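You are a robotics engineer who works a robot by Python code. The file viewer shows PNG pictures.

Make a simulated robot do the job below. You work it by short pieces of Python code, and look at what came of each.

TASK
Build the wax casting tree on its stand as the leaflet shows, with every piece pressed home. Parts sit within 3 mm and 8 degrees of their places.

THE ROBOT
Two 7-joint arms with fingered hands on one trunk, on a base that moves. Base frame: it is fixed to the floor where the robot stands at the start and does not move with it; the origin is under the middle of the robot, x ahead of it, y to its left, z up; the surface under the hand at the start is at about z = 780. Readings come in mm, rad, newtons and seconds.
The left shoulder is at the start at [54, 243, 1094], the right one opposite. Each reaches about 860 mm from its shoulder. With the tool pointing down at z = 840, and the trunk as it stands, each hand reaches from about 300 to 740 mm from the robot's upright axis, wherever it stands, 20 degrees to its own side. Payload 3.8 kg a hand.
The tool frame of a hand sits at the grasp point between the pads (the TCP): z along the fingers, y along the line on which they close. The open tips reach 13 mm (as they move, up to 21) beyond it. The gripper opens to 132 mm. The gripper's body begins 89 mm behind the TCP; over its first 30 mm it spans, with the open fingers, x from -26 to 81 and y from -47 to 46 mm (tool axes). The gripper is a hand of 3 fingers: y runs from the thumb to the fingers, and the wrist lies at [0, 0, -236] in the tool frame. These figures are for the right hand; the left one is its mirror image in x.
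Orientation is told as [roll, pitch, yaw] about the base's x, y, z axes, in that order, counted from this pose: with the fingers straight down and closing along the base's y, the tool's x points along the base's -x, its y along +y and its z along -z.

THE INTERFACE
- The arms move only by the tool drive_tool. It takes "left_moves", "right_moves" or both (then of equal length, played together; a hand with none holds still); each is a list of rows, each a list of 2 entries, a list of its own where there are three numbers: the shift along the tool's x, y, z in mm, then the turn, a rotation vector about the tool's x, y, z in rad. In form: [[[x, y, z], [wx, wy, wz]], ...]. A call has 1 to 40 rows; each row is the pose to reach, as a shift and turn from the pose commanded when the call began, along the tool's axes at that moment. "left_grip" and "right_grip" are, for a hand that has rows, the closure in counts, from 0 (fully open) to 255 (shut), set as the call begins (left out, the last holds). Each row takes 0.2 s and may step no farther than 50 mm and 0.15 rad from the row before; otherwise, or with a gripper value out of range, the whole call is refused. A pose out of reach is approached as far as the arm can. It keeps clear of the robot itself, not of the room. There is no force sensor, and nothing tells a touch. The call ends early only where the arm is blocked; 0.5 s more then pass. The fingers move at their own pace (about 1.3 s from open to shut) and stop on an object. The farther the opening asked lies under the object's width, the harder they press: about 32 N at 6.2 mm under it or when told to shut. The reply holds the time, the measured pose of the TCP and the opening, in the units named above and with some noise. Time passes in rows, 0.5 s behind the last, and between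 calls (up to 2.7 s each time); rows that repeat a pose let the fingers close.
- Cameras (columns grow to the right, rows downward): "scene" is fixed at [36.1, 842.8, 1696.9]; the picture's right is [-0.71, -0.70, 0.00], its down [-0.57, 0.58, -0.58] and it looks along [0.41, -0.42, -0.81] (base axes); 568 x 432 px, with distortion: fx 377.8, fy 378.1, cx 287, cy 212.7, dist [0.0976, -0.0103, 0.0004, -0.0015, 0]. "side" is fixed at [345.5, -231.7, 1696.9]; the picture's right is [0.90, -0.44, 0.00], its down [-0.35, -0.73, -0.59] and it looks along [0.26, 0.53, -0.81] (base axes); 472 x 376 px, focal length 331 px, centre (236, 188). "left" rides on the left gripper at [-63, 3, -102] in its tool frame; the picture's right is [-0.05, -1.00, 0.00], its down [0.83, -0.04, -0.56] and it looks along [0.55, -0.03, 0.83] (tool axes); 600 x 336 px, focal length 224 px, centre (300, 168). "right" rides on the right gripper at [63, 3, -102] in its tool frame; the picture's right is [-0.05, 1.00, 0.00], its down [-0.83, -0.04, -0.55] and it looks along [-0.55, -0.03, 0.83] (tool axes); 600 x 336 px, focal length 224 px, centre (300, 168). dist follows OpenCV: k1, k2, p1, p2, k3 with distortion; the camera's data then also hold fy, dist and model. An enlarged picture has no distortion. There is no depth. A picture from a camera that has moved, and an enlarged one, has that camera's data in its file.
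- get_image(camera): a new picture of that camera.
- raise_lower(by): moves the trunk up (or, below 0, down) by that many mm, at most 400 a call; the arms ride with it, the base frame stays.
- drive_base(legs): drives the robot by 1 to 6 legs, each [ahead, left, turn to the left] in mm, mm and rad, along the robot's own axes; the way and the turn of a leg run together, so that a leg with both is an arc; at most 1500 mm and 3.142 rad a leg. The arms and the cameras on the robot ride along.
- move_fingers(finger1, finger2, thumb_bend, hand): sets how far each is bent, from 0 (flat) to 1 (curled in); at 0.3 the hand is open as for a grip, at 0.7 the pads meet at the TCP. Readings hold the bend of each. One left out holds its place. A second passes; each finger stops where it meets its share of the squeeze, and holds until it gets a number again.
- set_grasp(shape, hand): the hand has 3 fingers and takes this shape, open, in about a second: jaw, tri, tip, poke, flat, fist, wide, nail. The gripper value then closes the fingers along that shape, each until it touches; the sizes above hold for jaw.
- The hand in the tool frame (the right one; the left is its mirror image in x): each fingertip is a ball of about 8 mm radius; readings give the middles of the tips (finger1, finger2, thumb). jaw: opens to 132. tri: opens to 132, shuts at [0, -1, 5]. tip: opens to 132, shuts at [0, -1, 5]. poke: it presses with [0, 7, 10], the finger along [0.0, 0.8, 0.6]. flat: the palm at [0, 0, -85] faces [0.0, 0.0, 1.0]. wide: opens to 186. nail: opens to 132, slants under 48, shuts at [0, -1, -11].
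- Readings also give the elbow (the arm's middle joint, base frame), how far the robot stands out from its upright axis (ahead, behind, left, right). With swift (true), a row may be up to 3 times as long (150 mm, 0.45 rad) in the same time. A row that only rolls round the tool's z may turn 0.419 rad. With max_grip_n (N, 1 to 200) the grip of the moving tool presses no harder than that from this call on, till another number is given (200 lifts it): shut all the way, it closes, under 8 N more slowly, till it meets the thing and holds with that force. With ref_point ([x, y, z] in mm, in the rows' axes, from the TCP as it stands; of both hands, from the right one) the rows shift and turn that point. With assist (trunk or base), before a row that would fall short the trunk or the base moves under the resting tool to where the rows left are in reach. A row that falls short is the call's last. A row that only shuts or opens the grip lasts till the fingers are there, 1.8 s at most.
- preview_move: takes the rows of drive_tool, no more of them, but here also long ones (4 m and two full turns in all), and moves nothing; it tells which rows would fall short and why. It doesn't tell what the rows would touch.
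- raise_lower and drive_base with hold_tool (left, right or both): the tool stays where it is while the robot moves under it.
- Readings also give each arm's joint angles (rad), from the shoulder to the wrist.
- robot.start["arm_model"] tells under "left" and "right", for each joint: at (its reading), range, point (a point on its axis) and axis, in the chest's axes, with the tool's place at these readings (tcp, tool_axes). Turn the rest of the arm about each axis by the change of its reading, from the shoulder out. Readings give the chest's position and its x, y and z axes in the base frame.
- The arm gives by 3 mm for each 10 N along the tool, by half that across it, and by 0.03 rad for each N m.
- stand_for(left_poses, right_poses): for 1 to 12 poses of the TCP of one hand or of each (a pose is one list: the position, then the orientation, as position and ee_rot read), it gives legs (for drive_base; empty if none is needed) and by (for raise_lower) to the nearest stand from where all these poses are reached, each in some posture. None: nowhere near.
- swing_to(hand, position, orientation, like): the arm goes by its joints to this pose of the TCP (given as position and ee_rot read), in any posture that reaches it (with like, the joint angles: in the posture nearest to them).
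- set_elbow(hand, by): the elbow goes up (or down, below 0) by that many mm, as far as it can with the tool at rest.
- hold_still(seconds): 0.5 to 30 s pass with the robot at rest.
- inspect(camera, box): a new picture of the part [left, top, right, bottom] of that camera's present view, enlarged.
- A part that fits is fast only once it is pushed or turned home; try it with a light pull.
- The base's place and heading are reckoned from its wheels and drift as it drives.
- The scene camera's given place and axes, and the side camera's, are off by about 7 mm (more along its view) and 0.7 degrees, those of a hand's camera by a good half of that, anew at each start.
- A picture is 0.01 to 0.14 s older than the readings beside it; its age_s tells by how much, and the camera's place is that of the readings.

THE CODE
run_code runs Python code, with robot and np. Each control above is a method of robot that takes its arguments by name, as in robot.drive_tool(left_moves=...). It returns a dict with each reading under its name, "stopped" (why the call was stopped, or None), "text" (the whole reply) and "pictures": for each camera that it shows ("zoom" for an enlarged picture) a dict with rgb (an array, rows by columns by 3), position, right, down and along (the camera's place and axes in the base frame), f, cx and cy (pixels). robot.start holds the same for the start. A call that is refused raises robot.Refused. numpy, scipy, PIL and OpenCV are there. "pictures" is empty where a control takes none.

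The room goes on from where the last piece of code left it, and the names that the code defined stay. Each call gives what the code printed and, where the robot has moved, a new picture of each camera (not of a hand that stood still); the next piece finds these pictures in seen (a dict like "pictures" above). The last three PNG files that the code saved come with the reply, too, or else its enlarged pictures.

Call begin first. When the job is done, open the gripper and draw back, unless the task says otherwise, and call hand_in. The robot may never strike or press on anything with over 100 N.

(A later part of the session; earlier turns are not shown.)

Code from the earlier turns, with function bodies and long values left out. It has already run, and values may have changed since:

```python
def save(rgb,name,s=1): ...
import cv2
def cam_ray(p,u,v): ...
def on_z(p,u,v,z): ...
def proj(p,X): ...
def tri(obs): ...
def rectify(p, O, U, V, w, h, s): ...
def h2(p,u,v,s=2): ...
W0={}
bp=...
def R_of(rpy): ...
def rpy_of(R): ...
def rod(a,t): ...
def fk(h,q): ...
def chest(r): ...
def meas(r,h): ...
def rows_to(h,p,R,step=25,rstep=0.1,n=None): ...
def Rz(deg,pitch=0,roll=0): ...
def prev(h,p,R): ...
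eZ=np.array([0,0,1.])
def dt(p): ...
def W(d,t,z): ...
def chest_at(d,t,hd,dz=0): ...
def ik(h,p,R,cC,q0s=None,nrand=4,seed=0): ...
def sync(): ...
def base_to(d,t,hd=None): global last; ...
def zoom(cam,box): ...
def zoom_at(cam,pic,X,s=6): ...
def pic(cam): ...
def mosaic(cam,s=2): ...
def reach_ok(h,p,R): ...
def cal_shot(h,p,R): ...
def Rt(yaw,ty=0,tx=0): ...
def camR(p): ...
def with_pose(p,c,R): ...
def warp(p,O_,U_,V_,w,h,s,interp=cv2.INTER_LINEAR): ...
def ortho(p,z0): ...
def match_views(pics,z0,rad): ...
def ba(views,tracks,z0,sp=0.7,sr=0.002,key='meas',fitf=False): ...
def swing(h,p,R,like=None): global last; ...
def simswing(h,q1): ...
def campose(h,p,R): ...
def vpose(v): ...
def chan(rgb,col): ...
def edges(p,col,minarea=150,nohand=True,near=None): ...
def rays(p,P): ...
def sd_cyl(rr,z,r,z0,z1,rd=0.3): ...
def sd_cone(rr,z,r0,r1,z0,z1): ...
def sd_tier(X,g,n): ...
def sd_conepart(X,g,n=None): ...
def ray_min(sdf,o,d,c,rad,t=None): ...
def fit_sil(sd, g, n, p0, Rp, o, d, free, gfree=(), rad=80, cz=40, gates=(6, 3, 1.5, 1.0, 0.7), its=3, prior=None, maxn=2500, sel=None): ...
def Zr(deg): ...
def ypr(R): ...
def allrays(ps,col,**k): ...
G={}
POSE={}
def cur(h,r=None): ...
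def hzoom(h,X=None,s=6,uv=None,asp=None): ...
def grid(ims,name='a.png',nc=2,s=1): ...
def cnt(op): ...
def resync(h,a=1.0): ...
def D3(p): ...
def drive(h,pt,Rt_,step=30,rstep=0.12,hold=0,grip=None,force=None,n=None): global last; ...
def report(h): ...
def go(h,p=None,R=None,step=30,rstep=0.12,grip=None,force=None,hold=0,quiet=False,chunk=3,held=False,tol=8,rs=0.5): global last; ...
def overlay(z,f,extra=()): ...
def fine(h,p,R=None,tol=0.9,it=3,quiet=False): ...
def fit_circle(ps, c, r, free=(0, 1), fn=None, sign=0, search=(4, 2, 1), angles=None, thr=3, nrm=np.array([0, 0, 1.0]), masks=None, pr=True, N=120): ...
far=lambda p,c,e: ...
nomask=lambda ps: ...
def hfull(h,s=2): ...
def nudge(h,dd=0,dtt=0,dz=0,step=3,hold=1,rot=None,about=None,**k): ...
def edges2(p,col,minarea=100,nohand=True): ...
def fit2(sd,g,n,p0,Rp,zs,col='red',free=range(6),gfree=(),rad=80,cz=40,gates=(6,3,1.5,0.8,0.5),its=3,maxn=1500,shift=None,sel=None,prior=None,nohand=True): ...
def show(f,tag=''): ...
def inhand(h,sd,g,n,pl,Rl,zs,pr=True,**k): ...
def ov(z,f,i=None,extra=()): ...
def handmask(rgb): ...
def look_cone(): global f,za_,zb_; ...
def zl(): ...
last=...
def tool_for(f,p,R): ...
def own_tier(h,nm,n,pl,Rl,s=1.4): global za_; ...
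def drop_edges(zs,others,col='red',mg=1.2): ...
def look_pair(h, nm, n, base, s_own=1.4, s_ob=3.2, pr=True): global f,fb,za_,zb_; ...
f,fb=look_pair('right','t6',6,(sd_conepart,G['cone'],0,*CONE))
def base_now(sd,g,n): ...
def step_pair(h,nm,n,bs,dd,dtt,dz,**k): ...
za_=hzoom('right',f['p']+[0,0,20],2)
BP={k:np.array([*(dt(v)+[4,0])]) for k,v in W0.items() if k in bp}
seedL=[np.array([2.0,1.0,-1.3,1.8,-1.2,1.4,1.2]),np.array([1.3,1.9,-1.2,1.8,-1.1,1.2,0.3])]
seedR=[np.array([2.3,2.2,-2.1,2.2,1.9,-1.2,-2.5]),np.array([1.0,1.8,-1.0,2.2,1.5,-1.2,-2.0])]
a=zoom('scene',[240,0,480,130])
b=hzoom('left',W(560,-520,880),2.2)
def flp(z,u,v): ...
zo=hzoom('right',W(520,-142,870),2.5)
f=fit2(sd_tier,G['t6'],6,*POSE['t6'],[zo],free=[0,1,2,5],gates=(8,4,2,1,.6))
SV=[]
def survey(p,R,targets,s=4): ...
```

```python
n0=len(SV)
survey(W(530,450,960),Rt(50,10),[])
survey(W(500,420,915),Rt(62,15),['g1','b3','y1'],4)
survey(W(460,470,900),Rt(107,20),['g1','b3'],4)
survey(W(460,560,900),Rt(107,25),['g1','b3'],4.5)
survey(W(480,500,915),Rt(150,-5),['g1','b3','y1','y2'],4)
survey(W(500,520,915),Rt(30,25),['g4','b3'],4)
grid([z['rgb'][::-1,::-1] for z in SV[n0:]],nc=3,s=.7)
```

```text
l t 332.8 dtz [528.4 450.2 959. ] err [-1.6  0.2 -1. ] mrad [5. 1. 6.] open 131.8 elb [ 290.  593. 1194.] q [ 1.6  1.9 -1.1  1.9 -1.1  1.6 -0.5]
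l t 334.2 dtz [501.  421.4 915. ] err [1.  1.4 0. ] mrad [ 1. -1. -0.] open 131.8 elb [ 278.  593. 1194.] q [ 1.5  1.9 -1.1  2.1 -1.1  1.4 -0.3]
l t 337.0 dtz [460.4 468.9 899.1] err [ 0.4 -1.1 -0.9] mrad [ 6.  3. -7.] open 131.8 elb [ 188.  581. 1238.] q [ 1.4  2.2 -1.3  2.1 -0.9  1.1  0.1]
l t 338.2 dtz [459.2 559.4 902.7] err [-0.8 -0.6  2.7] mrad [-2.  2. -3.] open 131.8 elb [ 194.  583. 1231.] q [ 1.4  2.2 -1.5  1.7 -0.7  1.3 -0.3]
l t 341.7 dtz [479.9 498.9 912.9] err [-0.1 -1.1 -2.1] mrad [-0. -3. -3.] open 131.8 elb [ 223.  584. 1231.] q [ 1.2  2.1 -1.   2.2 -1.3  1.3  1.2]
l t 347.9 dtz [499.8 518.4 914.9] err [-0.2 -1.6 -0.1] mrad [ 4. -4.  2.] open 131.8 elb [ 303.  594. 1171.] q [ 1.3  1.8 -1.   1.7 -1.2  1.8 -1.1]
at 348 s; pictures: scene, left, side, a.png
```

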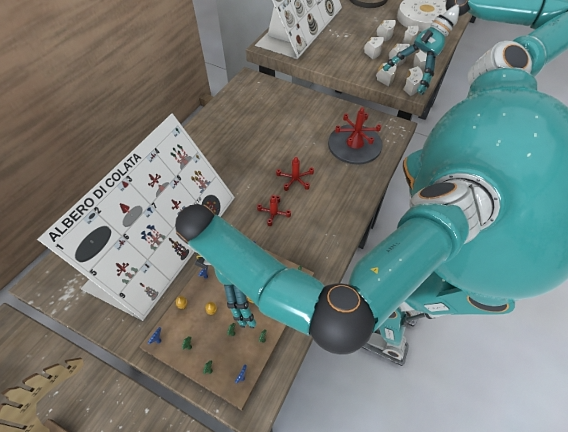

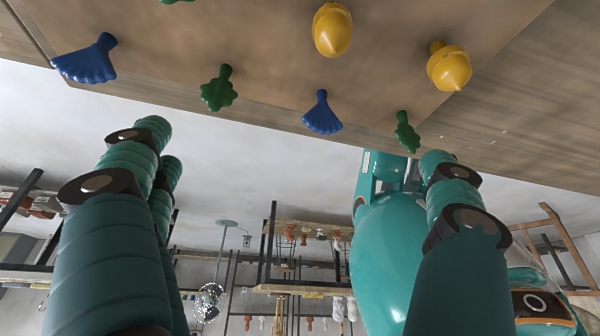

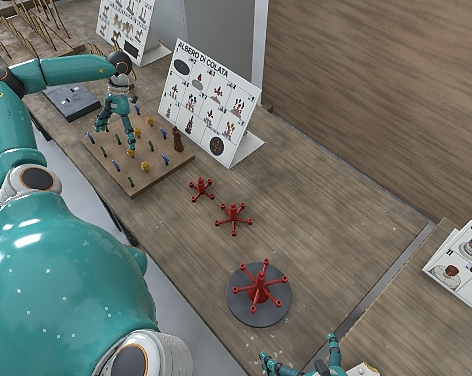

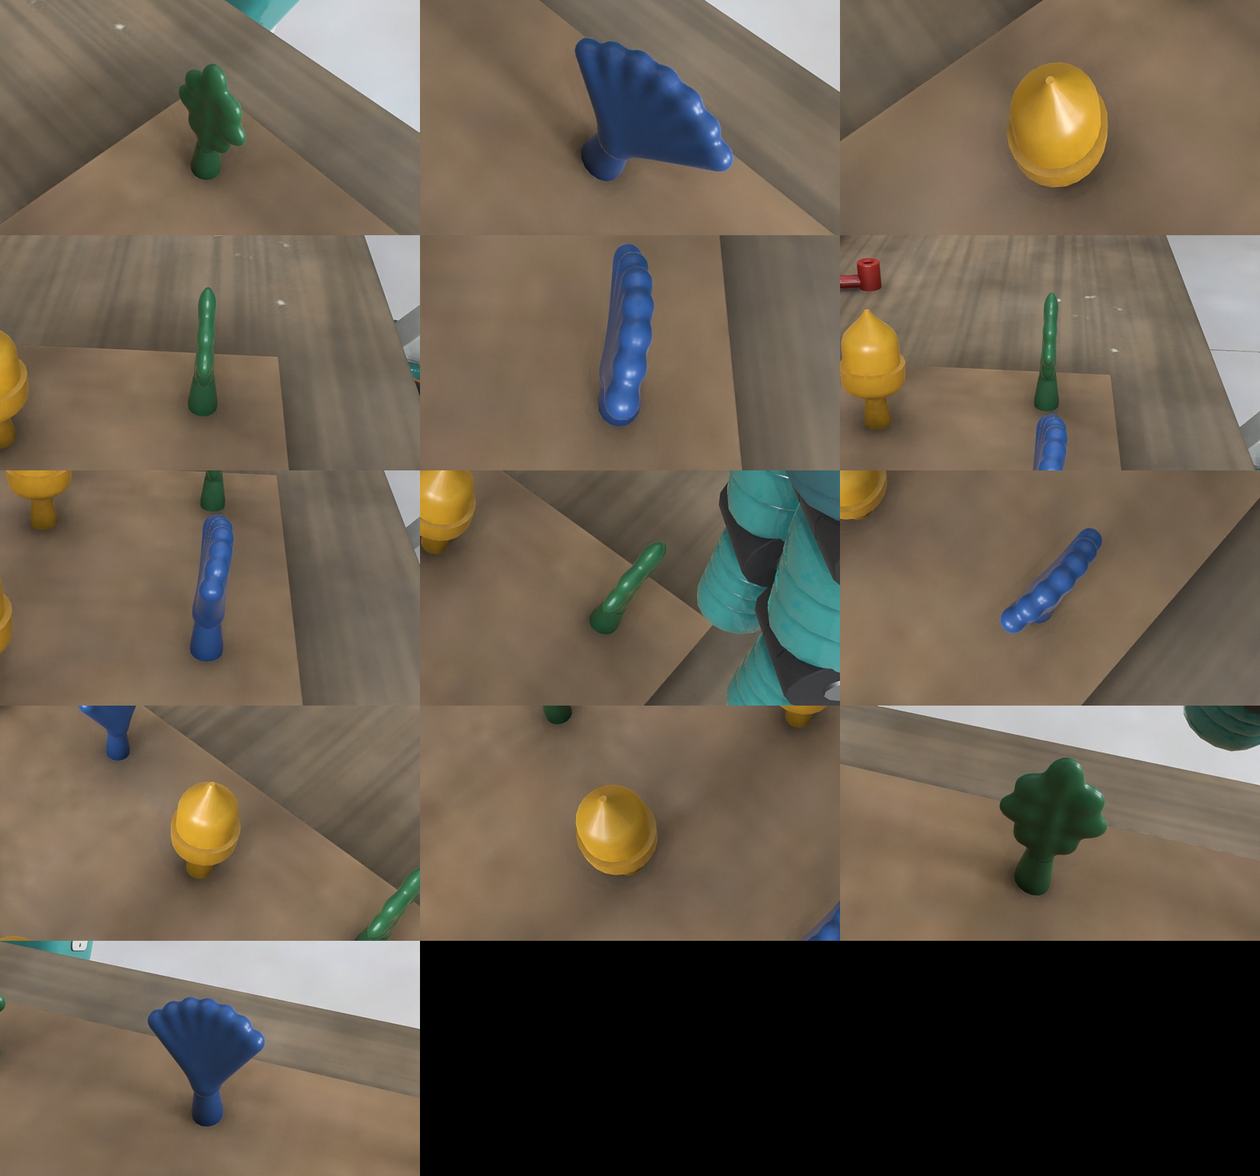

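```python
def sd_neck(X,g,n=None):
    rr=np.hypot(X[...,0],X[...,1]);return sd_cone(rr,X[...,2],g[0],g[1],0,g[2])
def vs(k): return [z for z in SV if z['k']==k]
PP={}
for k,col in (('g1','green'),('b3','blue'),('y1','yellow'),('g4','green')):
    p0=W(BP[k][0]+3,BP[k][1]+1,799)
    f_=fit2(sd_neck,[5,3.6,14],0,p0,np.eye(3),vs(k),col=col,free=[0,1,2] if k!='g4' else [0,1],gfree=[0,1] if k!='g4' else [],rad=14,cz=5,gates=(6,4,2,1,.6),shift=[.6]*len(vs(k)),sel=lambda X:X[:,2]<10);show(f_,k);print(f_['g']);PP[k]=f_
ims=[]
for k,z in (('g4',vs('g4')[0]),('g1',vs('g1')[1]),('b3',vs('b3')[-1])):
    yw=np.radians(-73.4+3);U_=np.array([np.cos(yw),np.sin(yw),0])
    im,_,_=warp(z,PP[k]['p']-25*U_+60*eZ,U_,-eZ,50,66,8);im=im.copy()
    for a_ in range(0,66,5): cv2.line(im,(0,a_*8),(400,a_*8),(255,255,255) if a_%10==0 else (150,150,150),1)
    for a_ in range(0,50,5): cv2.line(im,(a_*8,0),(a_*8,528),(255,255,255) if a_%10==5 else (150,150,150),1)
    ims.append(im)
grid(ims,nc=3)
```

```text
g1 dtz [457.07 396.81 801.78] {'yaw': 0.0, 'tilt_dt': array([0., 0.])}  rms 0.1 [ 22 104 103 109  95  93] [269 231 235 226 186 201] sh [[1.5, 0.5, -0.1], [-0.3, 0.3, 0.3], [0.3, -0.9, 0.3], [-1.5, 0.1, -0.3]] sd [0.26 0.35 0.51 0.04 0.1 ]
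[ 5.6  3.9 14. ]
  b3 dtz [457.32 488.14 802.6 ] {'yaw': 0.0, 'tilt_dt': array([0., 0.])}  rms 0.12 [100 130 157 125  26 116] [214 302 437 253 283 213] sh [[0.3, 1.4, 0.4], [0.4, -0.0, -0.2], [-0.7, 0.8, -0.3], [1.3, 0.5, -0.5]] sd [0.28 0.3  0.53 0.04 0.09]
[ 5.54  4.02 14.  ]
  y1 dtz [529.06 418.05 803.95] {'yaw': 0.0, 'tilt_dt': array([0., 0.])}  rms 0.36 [125  87  65] [376 306 223] sh [[-0.0, -0.1, 0.1], [0.1, -0.1, -0.2], [-0.0, 0.1, -0.0]] sd [0.37 0.42 0.83 0.27 2.57]
[ 12.48 -36.88  14.  ]
  g4 dtz [455.75 577.29 799.  ] {'yaw': 0.0, 'tilt_dt': array([0., 0.])}  rms 0.29 [92] [272] sh [[0.1, 0.0, -0.6]] sd [0.74 0.6 ]
[ 5.   3.6 14. ]
at 348 s; pictures: a.png
```

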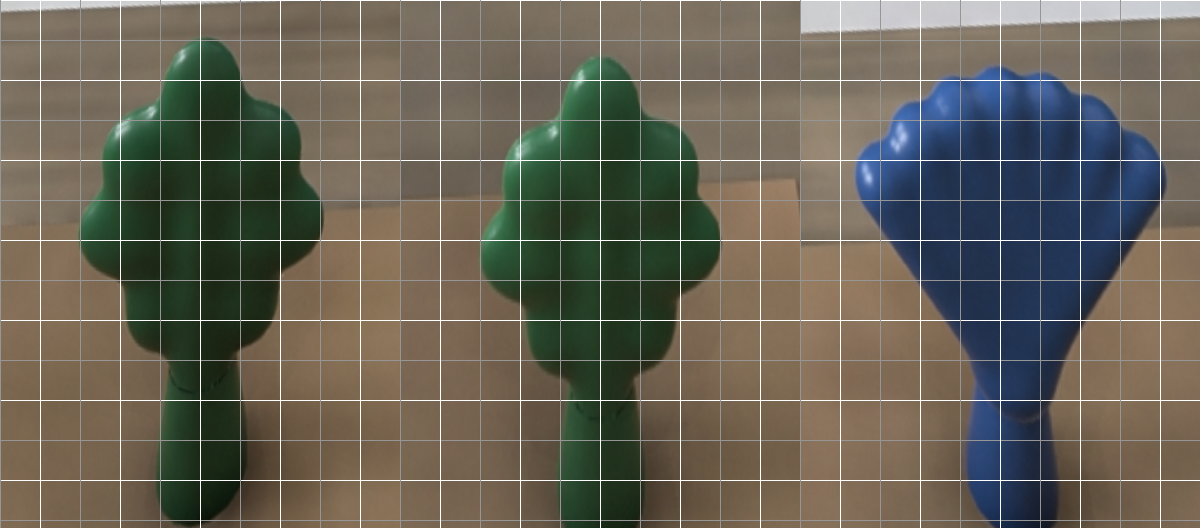

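```python
def sd_ell(x,y,z,a,b,c):
    k0=np.sqrt((x/a)**2+(y/b)**2+(z/c)**2)+1e-9;k1=np.sqrt((x/a**2)**2+(y/b**2)**2+(z/c**2)**2)+1e-9
    return k0*(k0-1)/k1
def smin(a,b,k=1.5):
    h=np.maximum(k-np.abs(a-b),0)/k;return np.minimum(a,b)-h*h*k/4
def sd_stem(rr,z,g):  # r0,r1,hn,rp,Lp,rtip,Ltaper
    d=sd_cone(rr,z,g[0],g[1],0,g[2])
    peg=np.maximum(np.maximum(rr-g[3],sd_cone(rr,z,g[5],g[3]+(g[3]-g[5])*(g[4]+2-g[6])/g[6],-g[4],2)),z-2)
    return np.minimum(d,peg)
STEM=[5.5,4.0,12,2.9,13,2.0,2.0]
def sd_leaf(X,g,n=None):
    x,y,z=np.abs(X[...,0]),X[...,1],X[...,2];d=sd_ell(x,y,z-g[7],g[8],g[9],g[10])
    for i in range(3):
        cx,cz,a,b,c,an=g[11+6*i:17+6*i];an=an/20;u=(x-cx)*np.cos(an)+(z-cz)*np.sin(an);w=-(x-cx)*np.sin(an)+(z-cz)*np.cos(an)
        d=smin(d,sd_ell(u,y,w,a,b,c))
    d=smin(d,sd_ell(x,y,z-14,4,3.5,6))
    return np.minimum(d,sd_stem(np.hypot(x,y),z,g))
def sd_fan(X,g,n=None):
    x,y,z=np.abs(X[...,0]),X[...,1],X[...,2];z0,L_,dth,r0,r1,b0,b1,y0=g[7:15];d=None
    for i in range(4):
        th=np.radians(dth*i);e=np.array([L_*np.sin(th),b0+(b1-b0)*(i/3)**2-y0,L_*np.cos(th)])
        px,py,pz=x,y-y0,z-z0;t=np.clip((px*e[0]+py*e[1]+pz*e[2])/(e@e),0,1)
        di=np.sqrt((px-t*e[0])**2+(py-t*e[1])**2+(pz-t*e[2])**2)-(r0+(r1-r0)*t)
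        d=di if d is None else smin(d,di,1.0)
    return np.minimum(d,sd_stem(np.hypot(x,y),z,g))
def sd_poly(rr,z,P):
    d=np.full(rr.shape,1e9);ins=np.zeros(rr.shape,bool)
    for (r0,z0),(r1,z1) in zip(P[:-1],P[1:]):
        t=np.clip(((rr-r0)*(r1-r0)+(z-z0)*(z1-z0))/((r1-r0)**2+(z1-z0)**2+1e-9),0,1)
        d=np.minimum(d,np.hypot(rr-r0-t*(r1-r0),z-z0-t*(z1-z0)))
        if z1!=z0: ins^=((z0<=z)!=(z1<=z))&(rr<r0+(z-z0)*(r1-r0)/(z1-z0))
    return np.where(ins,-d,d)
def sd_acorn(X,g,n=None):
    rr=np.hypot(X[...,0],X[...,1]);z=X[...,2];q=np.array(g[7:]).reshape(-1,2)
    P=[(0,g[2]-1),(g[1],g[2]-1)]+[tuple(a) for a in q]+[(0,q[-1,1])]
    return np.minimum(sd_poly(rr,z,P),sd_stem(rr,z,g))
G['leaf']=np.array(STEM+[32,6,3,21.5, 5,20,5,2.4,6.5,0, 8.5,29,6.5,2.4,7,0, 7,38,5.3,2.4,7,0],float)
G['fan']=np.array(STEM+[13,34,9.5,3.7,3.4,-2.5,-0.5,0],float)
G['acorn']=np.array(STEM+[10,16, 12.7,20, 12.7,26, 11,27, 11.3,34, 9.5,41, 5,47, 1,53],float)
above=lambda X:X[:,2]>-0.3
for nm,sd,k,col,gf in (('leaf',sd_leaf,'g1','green',[0,1]+list(range(7,29))),('fan',sd_fan,'b3','blue',[0,1]+list(range(7,15))),('acorn',sd_acorn,'y1','yellow',list(range(7,23)))):
    zs=vs(k)+([z for z in SV if z['k'] in('g1',)][3:5] if k=='y1' else []);p0=PP[k]['p'].copy();p0[2]=802
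    if k=='y1': p0=W(528,416,802)
    kw=dict(col=col,rad=36,cz=22,shift=[.7]*len(zs),sel=above)
    f_=fit2(sd,G[nm],0,p0,Zr(-70),zs,free=[0,1,5] if k!='y1' else [0,1],gates=(5,3,2),**kw)
    f_=fit2(sd,G[nm],0,f_['p'],f_['R'],zs,free=range(6) if k!='y1' else [0,1],gfree=gf,gates=(3,2,1,.6,.4),prior=[5,5,1,.5,.5,10],**kw);show(f_,nm);print(f_['g']);G[nm]=f_['g'];PP[k]=f_;PP[k]['zs']=zs
ims=[]
for k in ('g1','b3','y1'):
    for i in (1,2,4): ims.append(ov(PP[k]['zs'][i],PP[k],i)[::-1,::-1][:,100:500] if k!='y1' or i<4 else ov(PP[k]['zs'][i],PP[k],i)[::-1,::-1][:,:400])
grid(ims,nc=3)
```

```text
leaf dtz [457.71 397.18 802.72] {'yaw': -72.83, 'tilt_dt': array([-0.  ,  0.02])}  rms 0.1 [191 413 368 348 331 261] [269 462 410 392 361 303] sh [[-0.7, 0.4, 0.1], [-0.3, 0.5, -0.2], [0.5, -0.8, 0.3], [-0.9, -0.0, -0.4]] sd [0.3  0.39 0.51 0.1  0.06 0.15]
[ 5.59  4.01 12.    2.9  13.    2.    2.   43.69  5.14  2.91  8.44  3.07 20.86  6.3   3.27  6.51  2.87  6.68 29.55  8.24  2.94  6.15 -1.03  6.24
 37.98  5.92  2.83  6.02  0.22]
  fan dtz [457.31 487.17 802.65] {'yaw': -73.15, 'tilt_dt': array([ 0.08, -0.13])}  rms 0.14 [407 607 514 379 268 418] [491 692 653 466 379 488] sh [[-0.0, 0.6, -0.5], [0.1, -0.9, -0.7], [-0.7, 0.4, 0.8], [1.2, 0.2, -0.1]] sd [0.33 0.33 0.52 0.12 0.34 0.1 ]
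[ 5.53  4.18 12.    2.9  13.    2.    2.   16.83 27.   12.58  4.65  3.23 -3.43 -0.44 -0.17]
  acorn dtz [527.21 417.78 802.  ] {'yaw': -70.0, 'tilt_dt': array([0., 0.])}  rms 0.09 [363 331 266 118 274] [539 452 350 172 330] sh [[0.3, 0.1, 0.9], [0.2, -0.4, 0.0], [-0.2, -0.1, -0.3], [-1.2, 0.3, -0.8]] sd [0.33 0.35 0.19 0.31 0.1  0.85]
[ 5.5   4.   12.    2.9  13.    2.    2.   12.73 24.94 12.4  16.95 12.93 27.79  9.69 16.57 10.95 37.15  9.73 40.38  2.93 47.49 -0.31 52.06]
at 348 s; pictures: a.png
```

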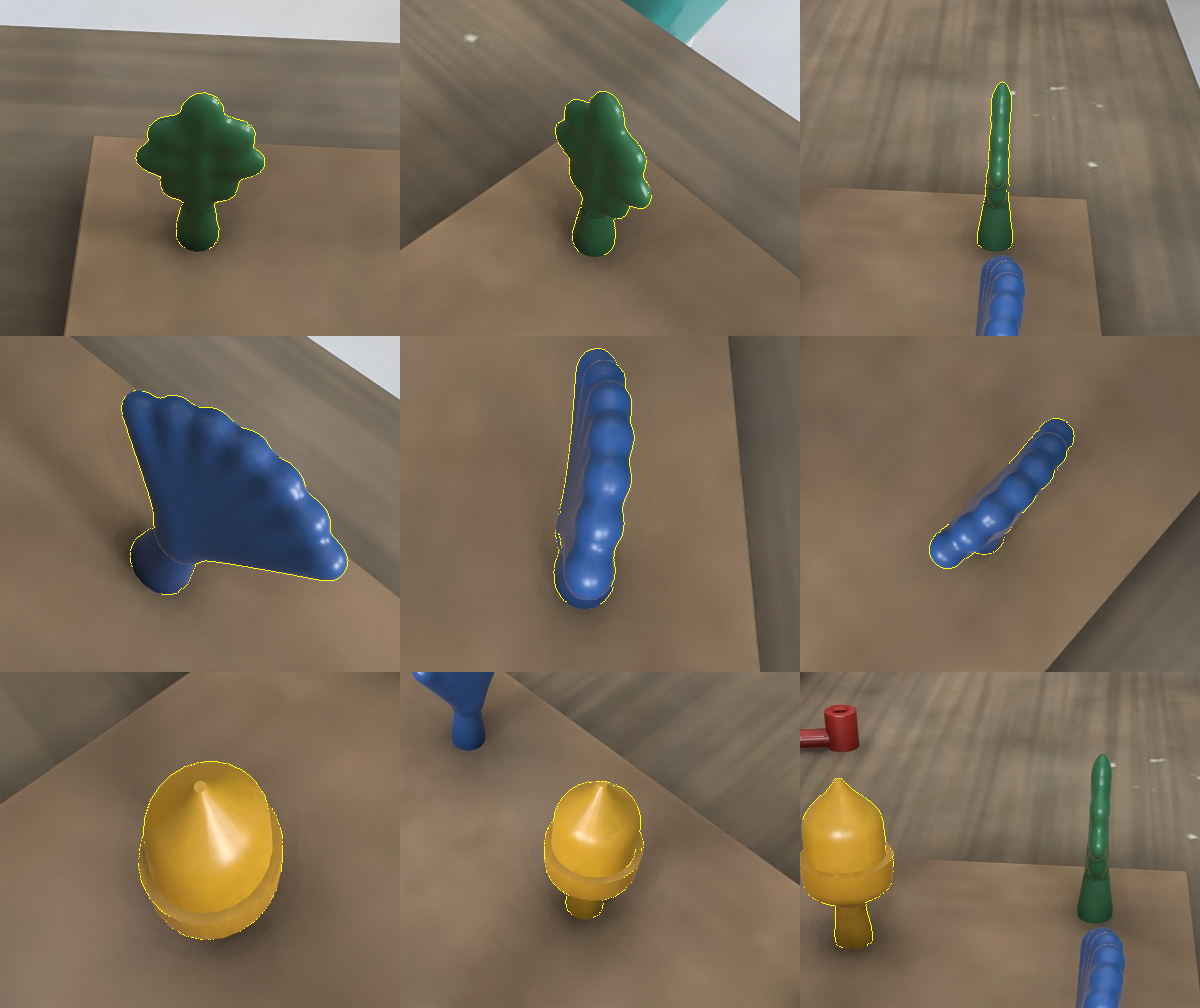

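```python
KIND={'g':('leaf',sd_leaf,'green'),'b':('fan',sd_fan,'blue'),'y':('acorn',sd_acorn,'yellow')}
BP.update({'g1':dt(PP['g1']['p']),'b3':dt(PP['b3']['p']),'y1':dt(PP['y1']['p'])})
YAW=-73.0;ZB=802.5
def locate(k,s=4,free=(0,1,5),gates=(8,5,3,1.5,.8,.5),p0=None):
    global za_
    nm,sd,col=KIND[k[0]];p0=W(*BP[k],ZB) if p0 is None else p0
    za_=hzoom('left',p0+[0,0,25],s)
    f=fit2(sd,G[nm],0,p0,Zr(YAW),[za_],col=col,rad=40,cz=22,sel=above,free=[i for i in free if not(k[0]=='y' and i==5)],gates=gates,prior=[9,9,1,1,1,3]);show(f,k);return f
def approach(k,hg,Rg,op=24,yoff=0):
    global f
    p0=W(*BP[k],ZB);off=hg*eZ-4.5*Rg[:,2]+yoff*Rg[:,1]
    go('left',p0+off+[0,0,75],Rg,grip=cnt(op+16),quiet=True)
    go('left',p0+off+[0,0,42],Rg,step=15,hold=1,quiet=True)
    f=locate(k);BP[k]=dt(f['p']);return off
go('left',W(470,430,930),Rz(107),quiet=True)
Rg=Rz(107);off=approach('g1',29.5,Rg);zA=ov(za_,f)
go('left',grip=cnt(24),quiet=True)
fine('left',f['p']+off+[0,0,42],Rg,quiet=True)
go('left',f['p']+off,Rg,step=12,hold=1)
f=locate('g1',3.5,free=(0,1,2,5));pt,Rr=cur('left');print('in tool',Rr.T@(f['p']-pt),last['left_fingertips'])
zo=hzoom('right',pt+[0,0,20],6)
grid([zA[::-1,::-1],ov(za_,f)[::-1,::-1],zo['rgb'][::-1,::-1]])
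```

```text
g1 dtz [458.15 396.22 802.5 ] {'yaw': -72.93, 'tilt_dt': array([0., 0.])}  rms 0.14 [309] [389] sh [] sd [0.04 0.09 0.36]
l t 358.8 dtz [458.6 396.1 836.8] err [ 0.4 -0.1  0.3] mrad [ 4.  1. -2.] open 24.0 elb [ 270.  594. 1190.] q [ 1.2  1.9 -1.   2.4 -1.6  1.2  0.9]
  g1 dtz [457.09 397.34 802.48] {'yaw': -72.96, 'tilt_dt': array([0., 0.])}  rms 0.13 [392] [464] sh [] sd [0.08 0.24 0.41 0.38]
in tool [-1.11  1.44 34.32] [[-11.8, 20.2, 4.4], [12.0, 19.7, 4.7], [0.0, -20.8, 4.5]]
at 359 s; pictures: scene, left, side, a.png
```

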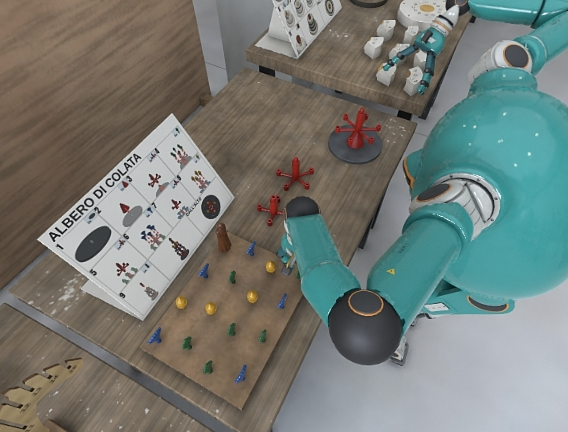

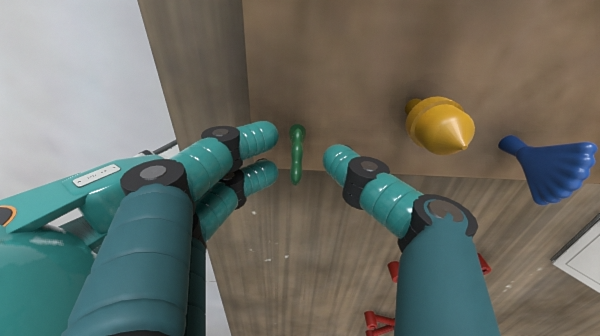

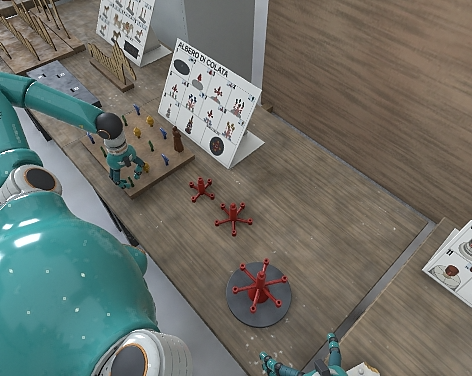

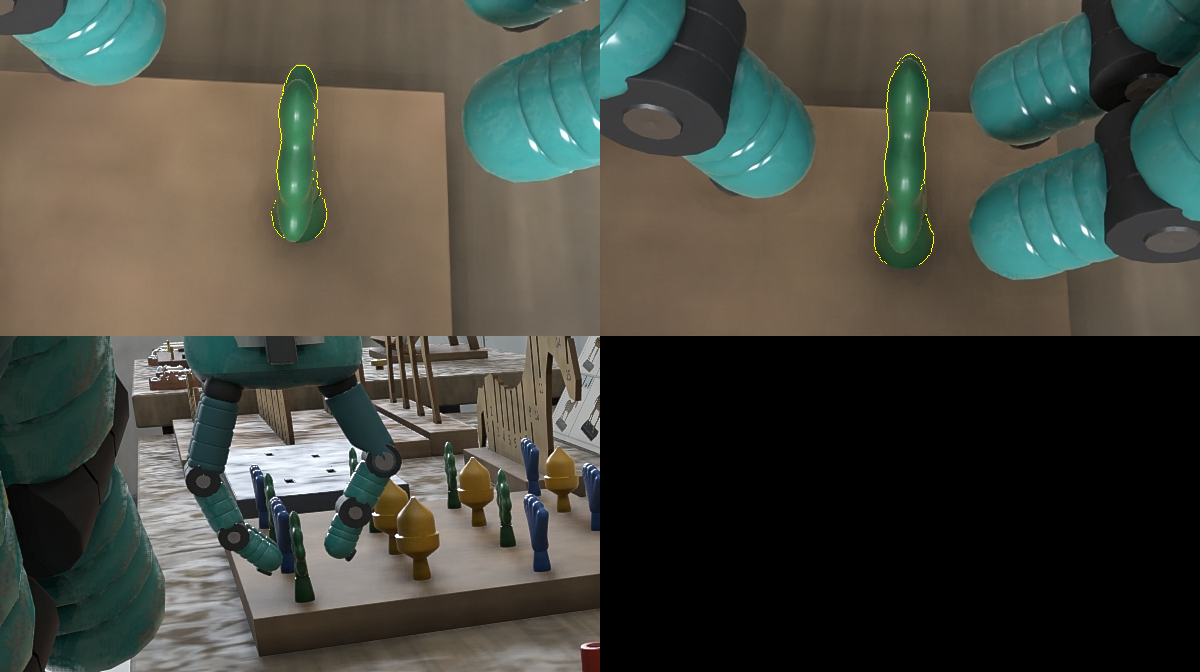

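```python
def held(k,pl,Rl,zs=None,s=3,**kw):
    global za_
    nm,sd,col=KIND[k[0]];pt,Rr=cur('left')
    za_=hzoom('left',pt+Rr@(pl+Rl@[0,0,18]),s)
    kw.setdefault('gates',(4,2,1,.6,.4));kw.setdefault('prior',[2,2,2,4,4,4])
    return inhand('left',sd,G[nm],0,pl,Rl,[za_]+(zs or []),col=col,rad=42,cz=18,free=range(5 if k[0]=='y' else 6),**kw)
nudge('left',-1.0,0.9,0)
pb,Rb=f['p'],f['R']
go('left',grip=cnt(13),hold=1,quiet=True)
r=go('left',grip=255,force=8,hold=6);print(r['left_fingertips'])
pt,Rr=cur('left');f=held('g1',Rr.T@(pb-pt),Rr.T@Rb,sel=above);zA=ov(za_,f)
nudge('left',0,0,4,step=1.5);f=held('g1',f['pl'],f['Rl'],sel=above)
nudge('left',0,0,16,step=3);f=held('g1',f['pl'],f['Rl'],sel=above)
zo=hzoom('right',cur('left')[0],6)
grid([zA[::-1,::-1],ov(za_,f)[::-1,::-1],zo['rgb'][::-1,::-1]])
```

```text
l t 359.2 dtz [458.6 396.8 837.3] err [ 1.4 -0.3  0.8] mrad [ 4. -1. -2.] open 24.0 elb [ 268.  594. 1192.] q [ 1.2  1.9 -1.   2.4 -1.6  1.2  0.9]
l t 362.4 dtz [458.4 396.7 837.3] err [ 1.3 -0.5  0.8] mrad [ 4. -1. -2.] open 2.4 elb [ 268.  594. 1192.] q [ 1.2  1.9 -1.   2.4 -1.6  1.2  0.9]
[[-12.4, 7.9, 4.8], [11.2, 7.6, 4.7], [0.1, -10.1, 3.6]]
   dtz [458.16 397.35 803.4 ] {'yaw': -73.6, 'tilt_dt': array([ 1.89, -0.5 ])} ('tool', array([-0.55,  0.3 , 33.91])) rms 0.11 [127] [201] sh [] sd [0.3  0.72 1.27 0.76 0.31 0.65]
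l t 363.4 dtz [458.  397.3 840.6] err [0.8 0.2 0.1] mrad [ 4. -1. -2.] open 2.4 elb [ 265.  593. 1194.] q [ 1.2  1.9 -1.   2.4 -1.6  1.2  0.9]
   dtz [458.4  397.32 805.94] {'yaw': -73.3, 'tilt_dt': array([ 0.82, -0.27])} ('tool', array([ 0.14, -0.37, 34.66])) rms 0.15 [120] [198] sh [] sd [0.32 0.79 1.37 0.87 0.3  0.85]
l t 364.9 dtz [457.3 397.4 855.7] err [ 0.2  0.3 -0.8] mrad [ 4. -1. -2.] open 2.4 elb [ 258.  592. 1199.] q [ 1.2  2.  -1.   2.5 -1.5  1.2  0.9]
   dtz [458.18 397.37 820.89] {'yaw': -73.56, 'tilt_dt': array([-0.05, -0.48])} ('tool', array([ 0.19, -0.85, 34.81])) rms 0.13 [158] [207] sh [] sd [0.28 0.69 1.2  0.82 0.27 0.76]
at 365 s; pictures: scene, left, side, a.png
```

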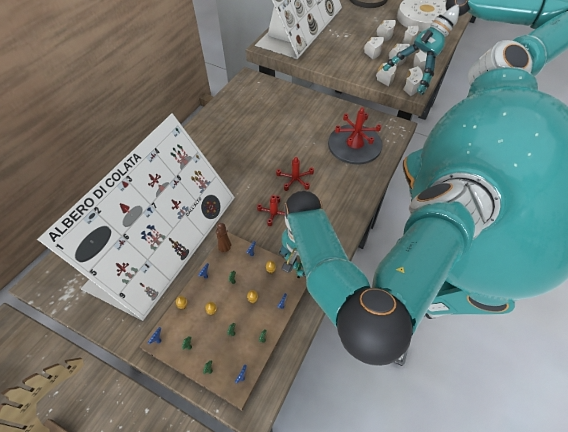

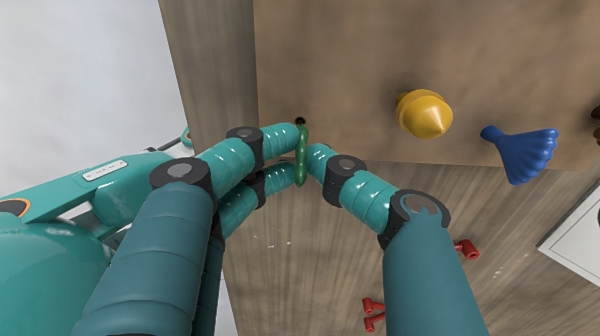

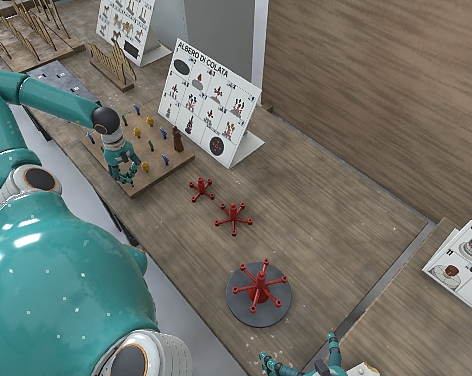

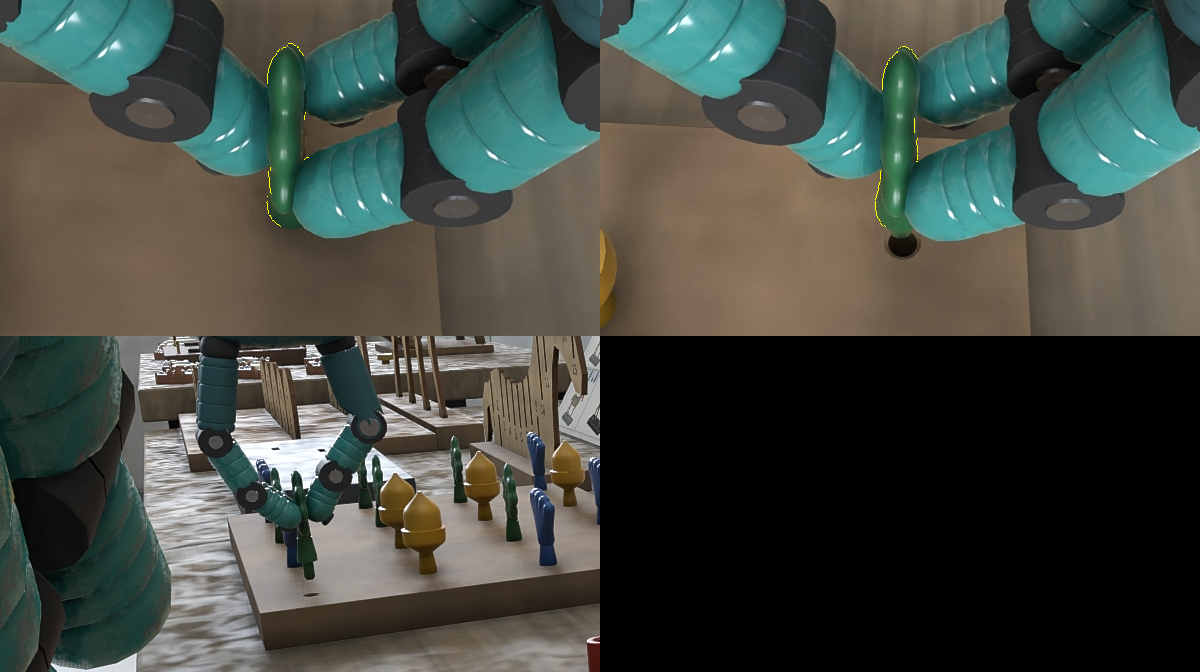

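```python
TREE={'t6':[W(520.8,-141.3,842.2),Zr(47.0)]}
def sock(nm,ang,T=None):
    p,R=TREE[nm] if T is None else T;g=G[nm];n=int(nm[1])
    y0=np.degrees(np.arctan2(R[1,0],R[0,0]));k=np.round((YAW+ang-y0)/(360/n));a=np.radians(k*360/n)
    return p+R@np.array([g[4]*np.cos(a),g[4]*np.sin(a),g[7]])
print([D3(sock('t6',a)).round(1) for a in range(0,360,60)])
S_=sock('t6',120)
go('left',W(490,380,915),step=15,held=1,quiet=True)
go('left',W(510,50,960),step=25,held=1,quiet=True)
go('left',S_+[0,0,110],step=25,held=1,quiet=True)
go('left',*tool_for(f,S_+[0,0,30],Zr(YAW)),step=15,held=1,hold=1)
pt,Rr=cur('left');zb_=hzoom('right',pt+[0,0,-32],5)
f=held('g1',f['pl'],f['Rl'],[zb_],sel=above)
f_=inhand('left',sd_leaf,G['leaf'],0,f['pl'],f['Rl'],[za_,zb_],col='green',rad=42,cz=18,gfree=[3,4,5,6],gates=(3,2,1,.6,.4),prior=[2,2,2,4,4,4]);print(f_['g'][:7])
grid([ov(za_,f_,0,[S_])[::-1,::-1],ov(zb_,f_,1,[S_])[::-1,::-1]],nc=1,s=1.8)
```

```text
[array([ 521.3, -207.4,  859.9]), array([ 578.3, -173.9,  859.9]), array([ 577.8, -107.9,  859.9]), array([520.3, -75.2, 859.9]), array([ 463.3, -108.7,  859.9]), array([ 463.8, -174.7,  859.9])]
l t 376.9 dtz [ 576.  -110.3  925. ] err [-1.  -2.8  0.2] mrad [-2.  8.  1.] open 2.5 elb [ 529.  186. 1136.] q [ 2.1  0.2 -1.2  1.3 -1.5  1.6  1.5]
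   dtz [ 576.96 -110.11  891.47] {'yaw': -73.73, 'tilt_dt': array([-0.47,  0.78])} ('tool', array([-0.43, -1.26, 33.52])) rms 0.12 [149 162] [178 310] sh [[1.0, -0.3, -0.2]] sd [0.16 0.37 0.59 0.38 0.13 0.8 ]
   dtz [ 577.02 -109.91  891.69] {'yaw': -73.8, 'tilt_dt': array([-0.6 ,  0.74])} ('tool', array([-0.62, -1.32, 33.29])) rms 0.12 [176 227] [178 310] sh [[0.9, -0.3, 0.0]] sd [0.14 0.33 0.54 0.32 0.11 0.78]
[ 5.59  4.01 12.    2.84 11.34  1.73  1.09]
at 377 s; pictures: scene, left, side, a.png
```

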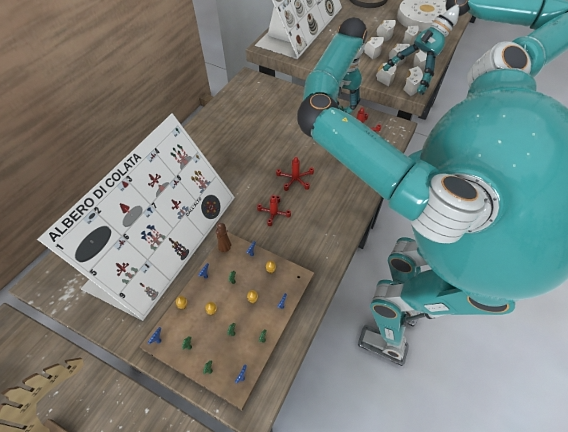

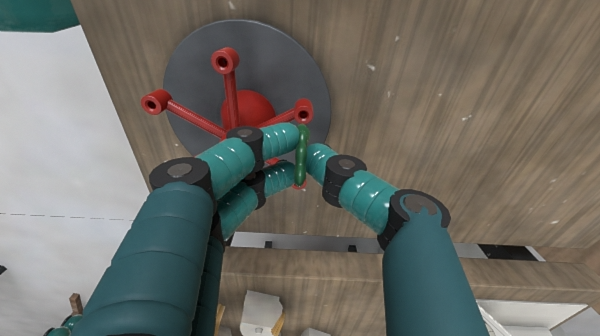

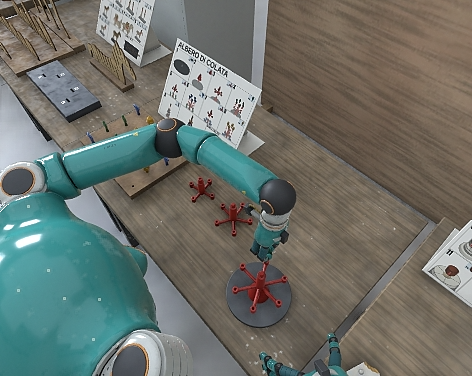

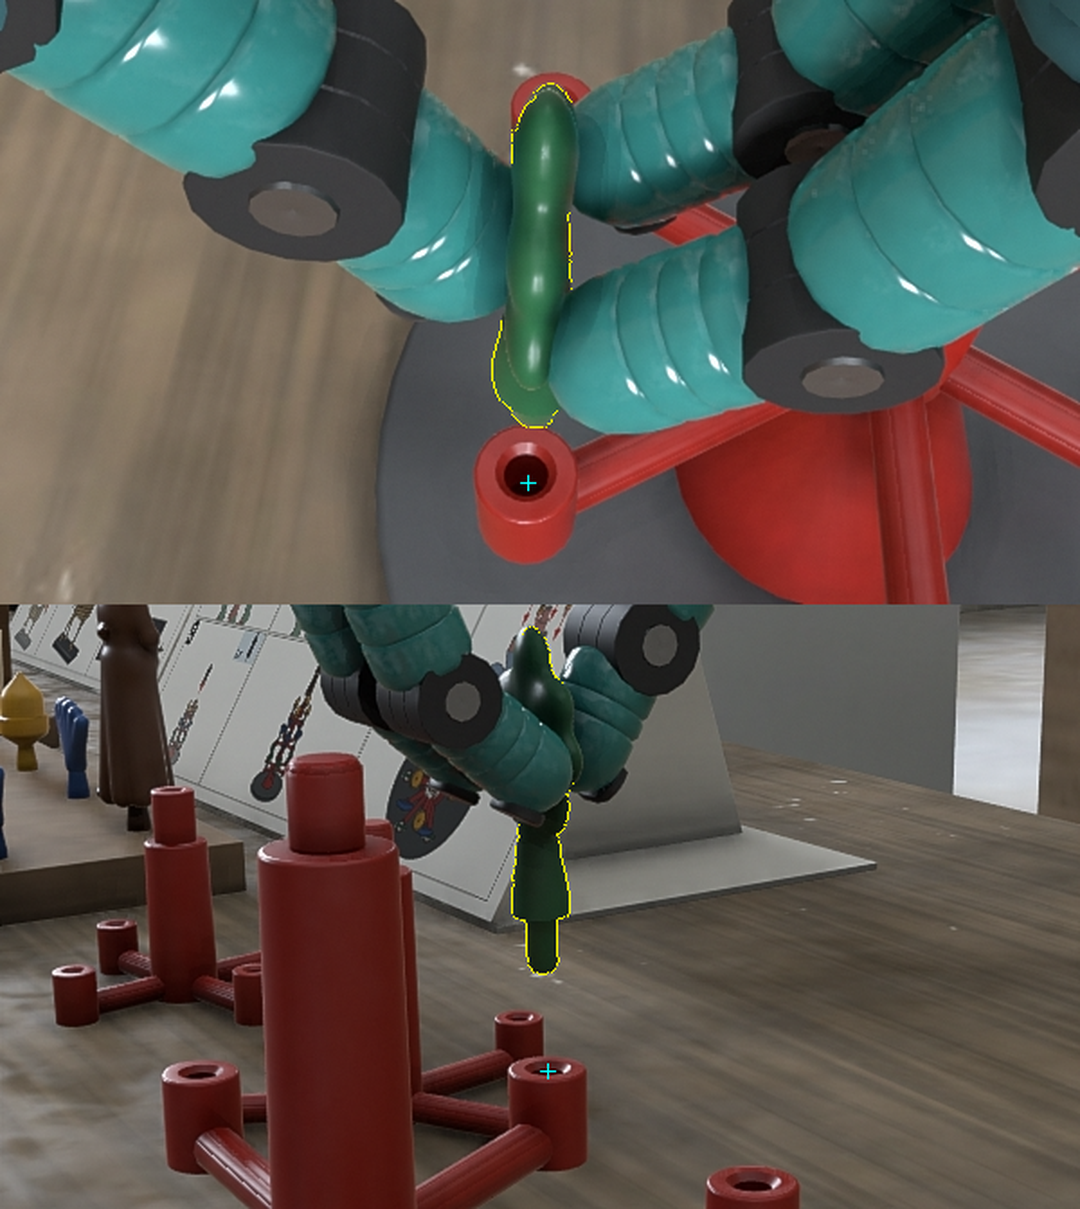

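```python
for nm in ('leaf','fan','acorn'): G[nm][3:7]=[2.85,11.4,1.75,1.1]
LP=11.4
def rel(k,nm,ang,pr=True,s_own=2.6,s_ob=4.5):
    global f,fb,zb_,S_
    pt,Rr=cur('left');pp=pt+Rr@f['pl'];zb_=hzoom('right',pp+[0,0,4],s_ob)
    pn,sd,col=KIND[k[0]];S0=sock(nm,ang);ins=pp[2]-S0[2]
    f=held(k,f['pl'],f['Rl'],[zb_],s=s_own,pr=False,sel=(lambda X:X[:,2]>-max(ins-2.5,0.3)) if ins<14 else None)
    zb2=with_pose(zb_,zb_['position']+f['sh'][1],camR(zb_))
    fb=fit2(sd_tier,G[nm],int(nm[1]),*TREE[nm],[za_,zb2],free=[0,1,2],gates=(3,1.5,.8,.5),its=2,maxn=600,prior=[2,2,2,1,1,1])
    S_=sock(nm,ang,(fb['p'],fb['R']));tip=f['p']-LP*f['R'][:,2]
    o=dict(tip=D3(tip-S_),base=D3(f['p']-S_),tilt=np.degrees(dt(f['R'][:,2])),yaw=np.degrees(np.arctan2(f['R'][1,0],f['R'][0,0]))-YAW,tipw=tip)
    if pr: print('    tip',o['tip'].round(1),'base',o['base'].round(1),'tilt',o['tilt'].round(1),'yaw',round(o['yaw'],1),'pl',f['pl'].round(1),'n',f['n'],fb['n'],'rms',round(f['rms'],2),round(fb['rms'],2),'sh',f['sh'][1].round(1))
    return o
def level_rot(o,k):
    a=np.cross(f['R'][:,2],eZ)
    return a+(0 if k[0]=='y' else np.radians(-o['yaw'])*eZ)
def align(k,nm,ang,h=3.0,it=4):
    o=rel(k,nm,ang)
    for i in range(it):
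        lev=np.hypot(*o['tilt'])>1.2 or (k[0]!='y' and abs(o['yaw'])>1.5)
        if np.hypot(*o['tip'][:2])<0.65 and abs(o['tip'][2]-h)<1.5 and not(lev and i<2): break
        g_=1 if i==0 else .85
        nudge('left',-g_*o['tip'][0],-g_*o['tip'][1],h-o['tip'][2],step=6,rot=level_rot(o,k) if lev and i<2 else None,about=o['tipw'])
        o=rel(k,nm,ang)
    return o
def views2(name='a.png'): grid([ov(za_,f,0,[S_])[::-1,::-1],ov(zb_,f,1,[S_-f['sh'][1]])[::-1,::-1]],name)
o=align('g1','t6',120);views2()
```

```text
tip [-1.3 -1.1 19.7] base [-1.4 -0.9 31.1] tilt [-0.6  0.8] yaw -0.6 pl [-0.6 -1.3 33.2] n [151 203] [362 204] rms 0.11 0.14 sh [ 0.9 -0.3  0.1]
l t 377.8 dtz [ 579.9 -106.4  908.2] err [1.7 0.1 0.1] mrad [-2.  8.  1.] open 2.5 elb [ 533.  189. 1129.] q [ 2.1  0.2 -1.2  1.3 -1.5  1.6  1.5]
    tip [2.3 2.1 2.8] base [ 2.2  2.2 14.2] tilt [-0.6  0.7] yaw -0.6 pl [-0.7 -1.3 33.2] n [152 199] [323 279] rms 0.11 0.15 sh [0.8 0.1 0.6]
l t 378.4 dtz [ 576.9 -107.8  908.5] err [0.7 0.4 0.2] mrad [-2.  8.  1.] open 2.5 elb [ 529.  189. 1127.] q [ 2.1  0.2 -1.2  1.3 -1.5  1.6  1.5]
    tip [0.1 0.8 2.5] base [-0.   0.9 13.8] tilt [-0.7  0.5] yaw -0.5 pl [-0.6 -1.3 33.4] n [148 200] [333 293] rms 0.11 0.16 sh [ 0.3 -0.   1. ]
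l t 378.8 dtz [ 577.3 -108.6  908. ] err [ 1.2  0.3 -0.8] mrad [-2.  8.  1.] open 2.5 elb [ 532.  188. 1131.] q [ 2.1  0.2 -1.2  1.3 -1.5  1.6  1.5]
    tip [-0.5 -0.7  2.6] base [-0.6 -0.6 14. ] tilt [-0.7  0.6] yaw -0.8 pl [-0.6 -1.3 33.4] n [146 205] [321 267] rms 0.12 0.16 sh [0.8 0.2 0.8]
l t 379.3 dtz [ 577.6 -109.1  909. ] err [ 1.1 -0.8 -0.3] mrad [-2.  8.  1.] open 2.5 elb [ 532.  188. 1131.] q [ 2.1  0.2 -1.2  1.3 -1.5  1.6  1.5]
    tip [ 0.2 -0.3  3.5] base [ 0.1 -0.2 14.9] tilt [-0.7  0.5] yaw -0.4 pl [-0.6 -1.3 33.3] n [152 203] [325 275] rms 0.11 0.16 sh [ 0.7 -0.1  0.6]
at 379 s; pictures: scene, left, side, a.png
```

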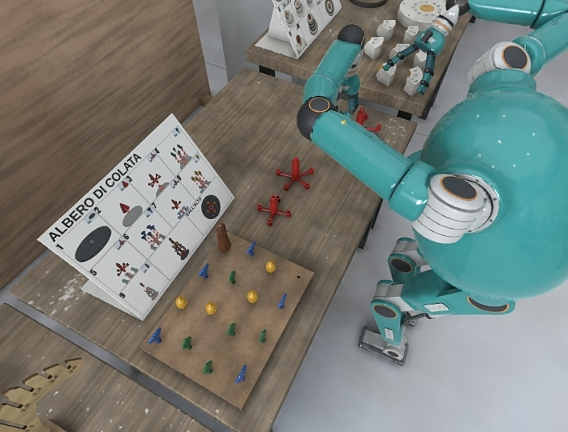

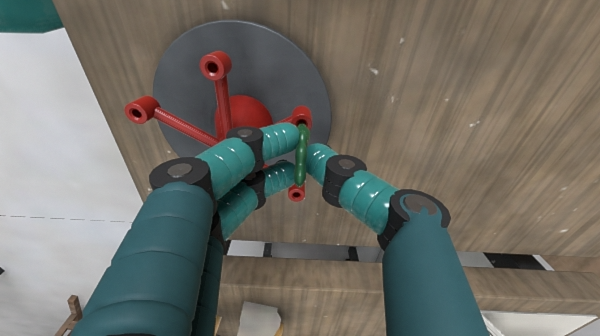

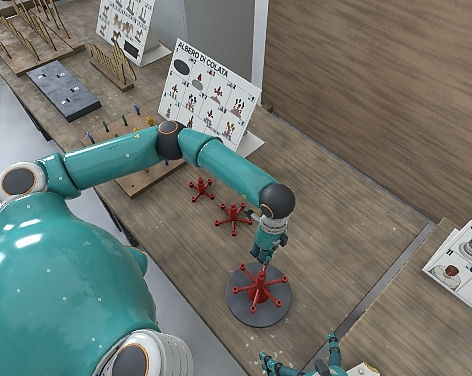

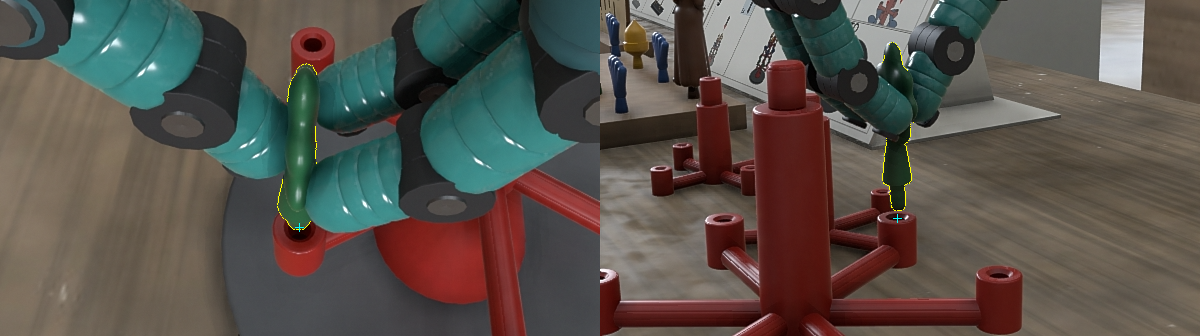

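```python
nudge('left',0,0,-7,step=2);o=rel('g1','t6',120)
if o['tip'][2]<-2.2:
    nudge('left',0,0,-(o['base'][2]-2.0),step=2);o=rel('g1','t6',120)
    nudge('left',0,0,-2,step=1);o=rel('g1','t6',120)
views2()
```

```text
l t 380.5 dtz [ 575.9 -108.8  901.5] err [-0.6 -0.5 -0.8] mrad [-2.  8.  1.] open 2.5 elb [ 525.  189. 1123.] q [ 2.1  0.2 -1.3  1.3 -1.5  1.6  1.5]
    tip [-0.4 -0.4 -2.7] base [-0.6 -0.2  8.7] tilt [-1.1  0.6] yaw -0.4 pl [-1.  -1.5 32.6] n [126 163] [324 275] rms 0.11 0.17 sh [-0.4  0.3  0.2]
l t 381.7 dtz [ 576.9 -109.7  895.8] err [ 0.4 -1.4  0.2] mrad [-2.  8.  1.] open 2.5 elb [ 531.  188. 1123.] q [ 2.   0.2 -1.3  1.3 -1.6  1.6  1.5]
    tip [ -0.   -0.4 -10.5] base [-0.3 -0.3  0.9] tilt [-1.3  0.4] yaw -1.6 pl [-0.7 -1.7 33.3] n [123 134] [351 273] rms 0.13 0.16 sh [1.  0.  1.1]
l t 382.6 dtz [ 577.4 -108.   894.4] err [0.9 0.3 0.8] mrad [-1.  6.  1.] open 2.4 elb [ 530.  187. 1122.] q [ 2.   0.2 -1.3  1.3 -1.6  1.6  1.5]
    tip [  0.1  -0.1 -10.3] base [ 0.  -0.1  1.1] tilt [-0.2 -0.2] yaw -0.8 pl [-0.7 -1.3 33.3] n [126 132] [344 250] rms 0.13 0.16 sh [0.4 0.2 0. ]
at 383 s; pictures: scene, left, side, a.png
```

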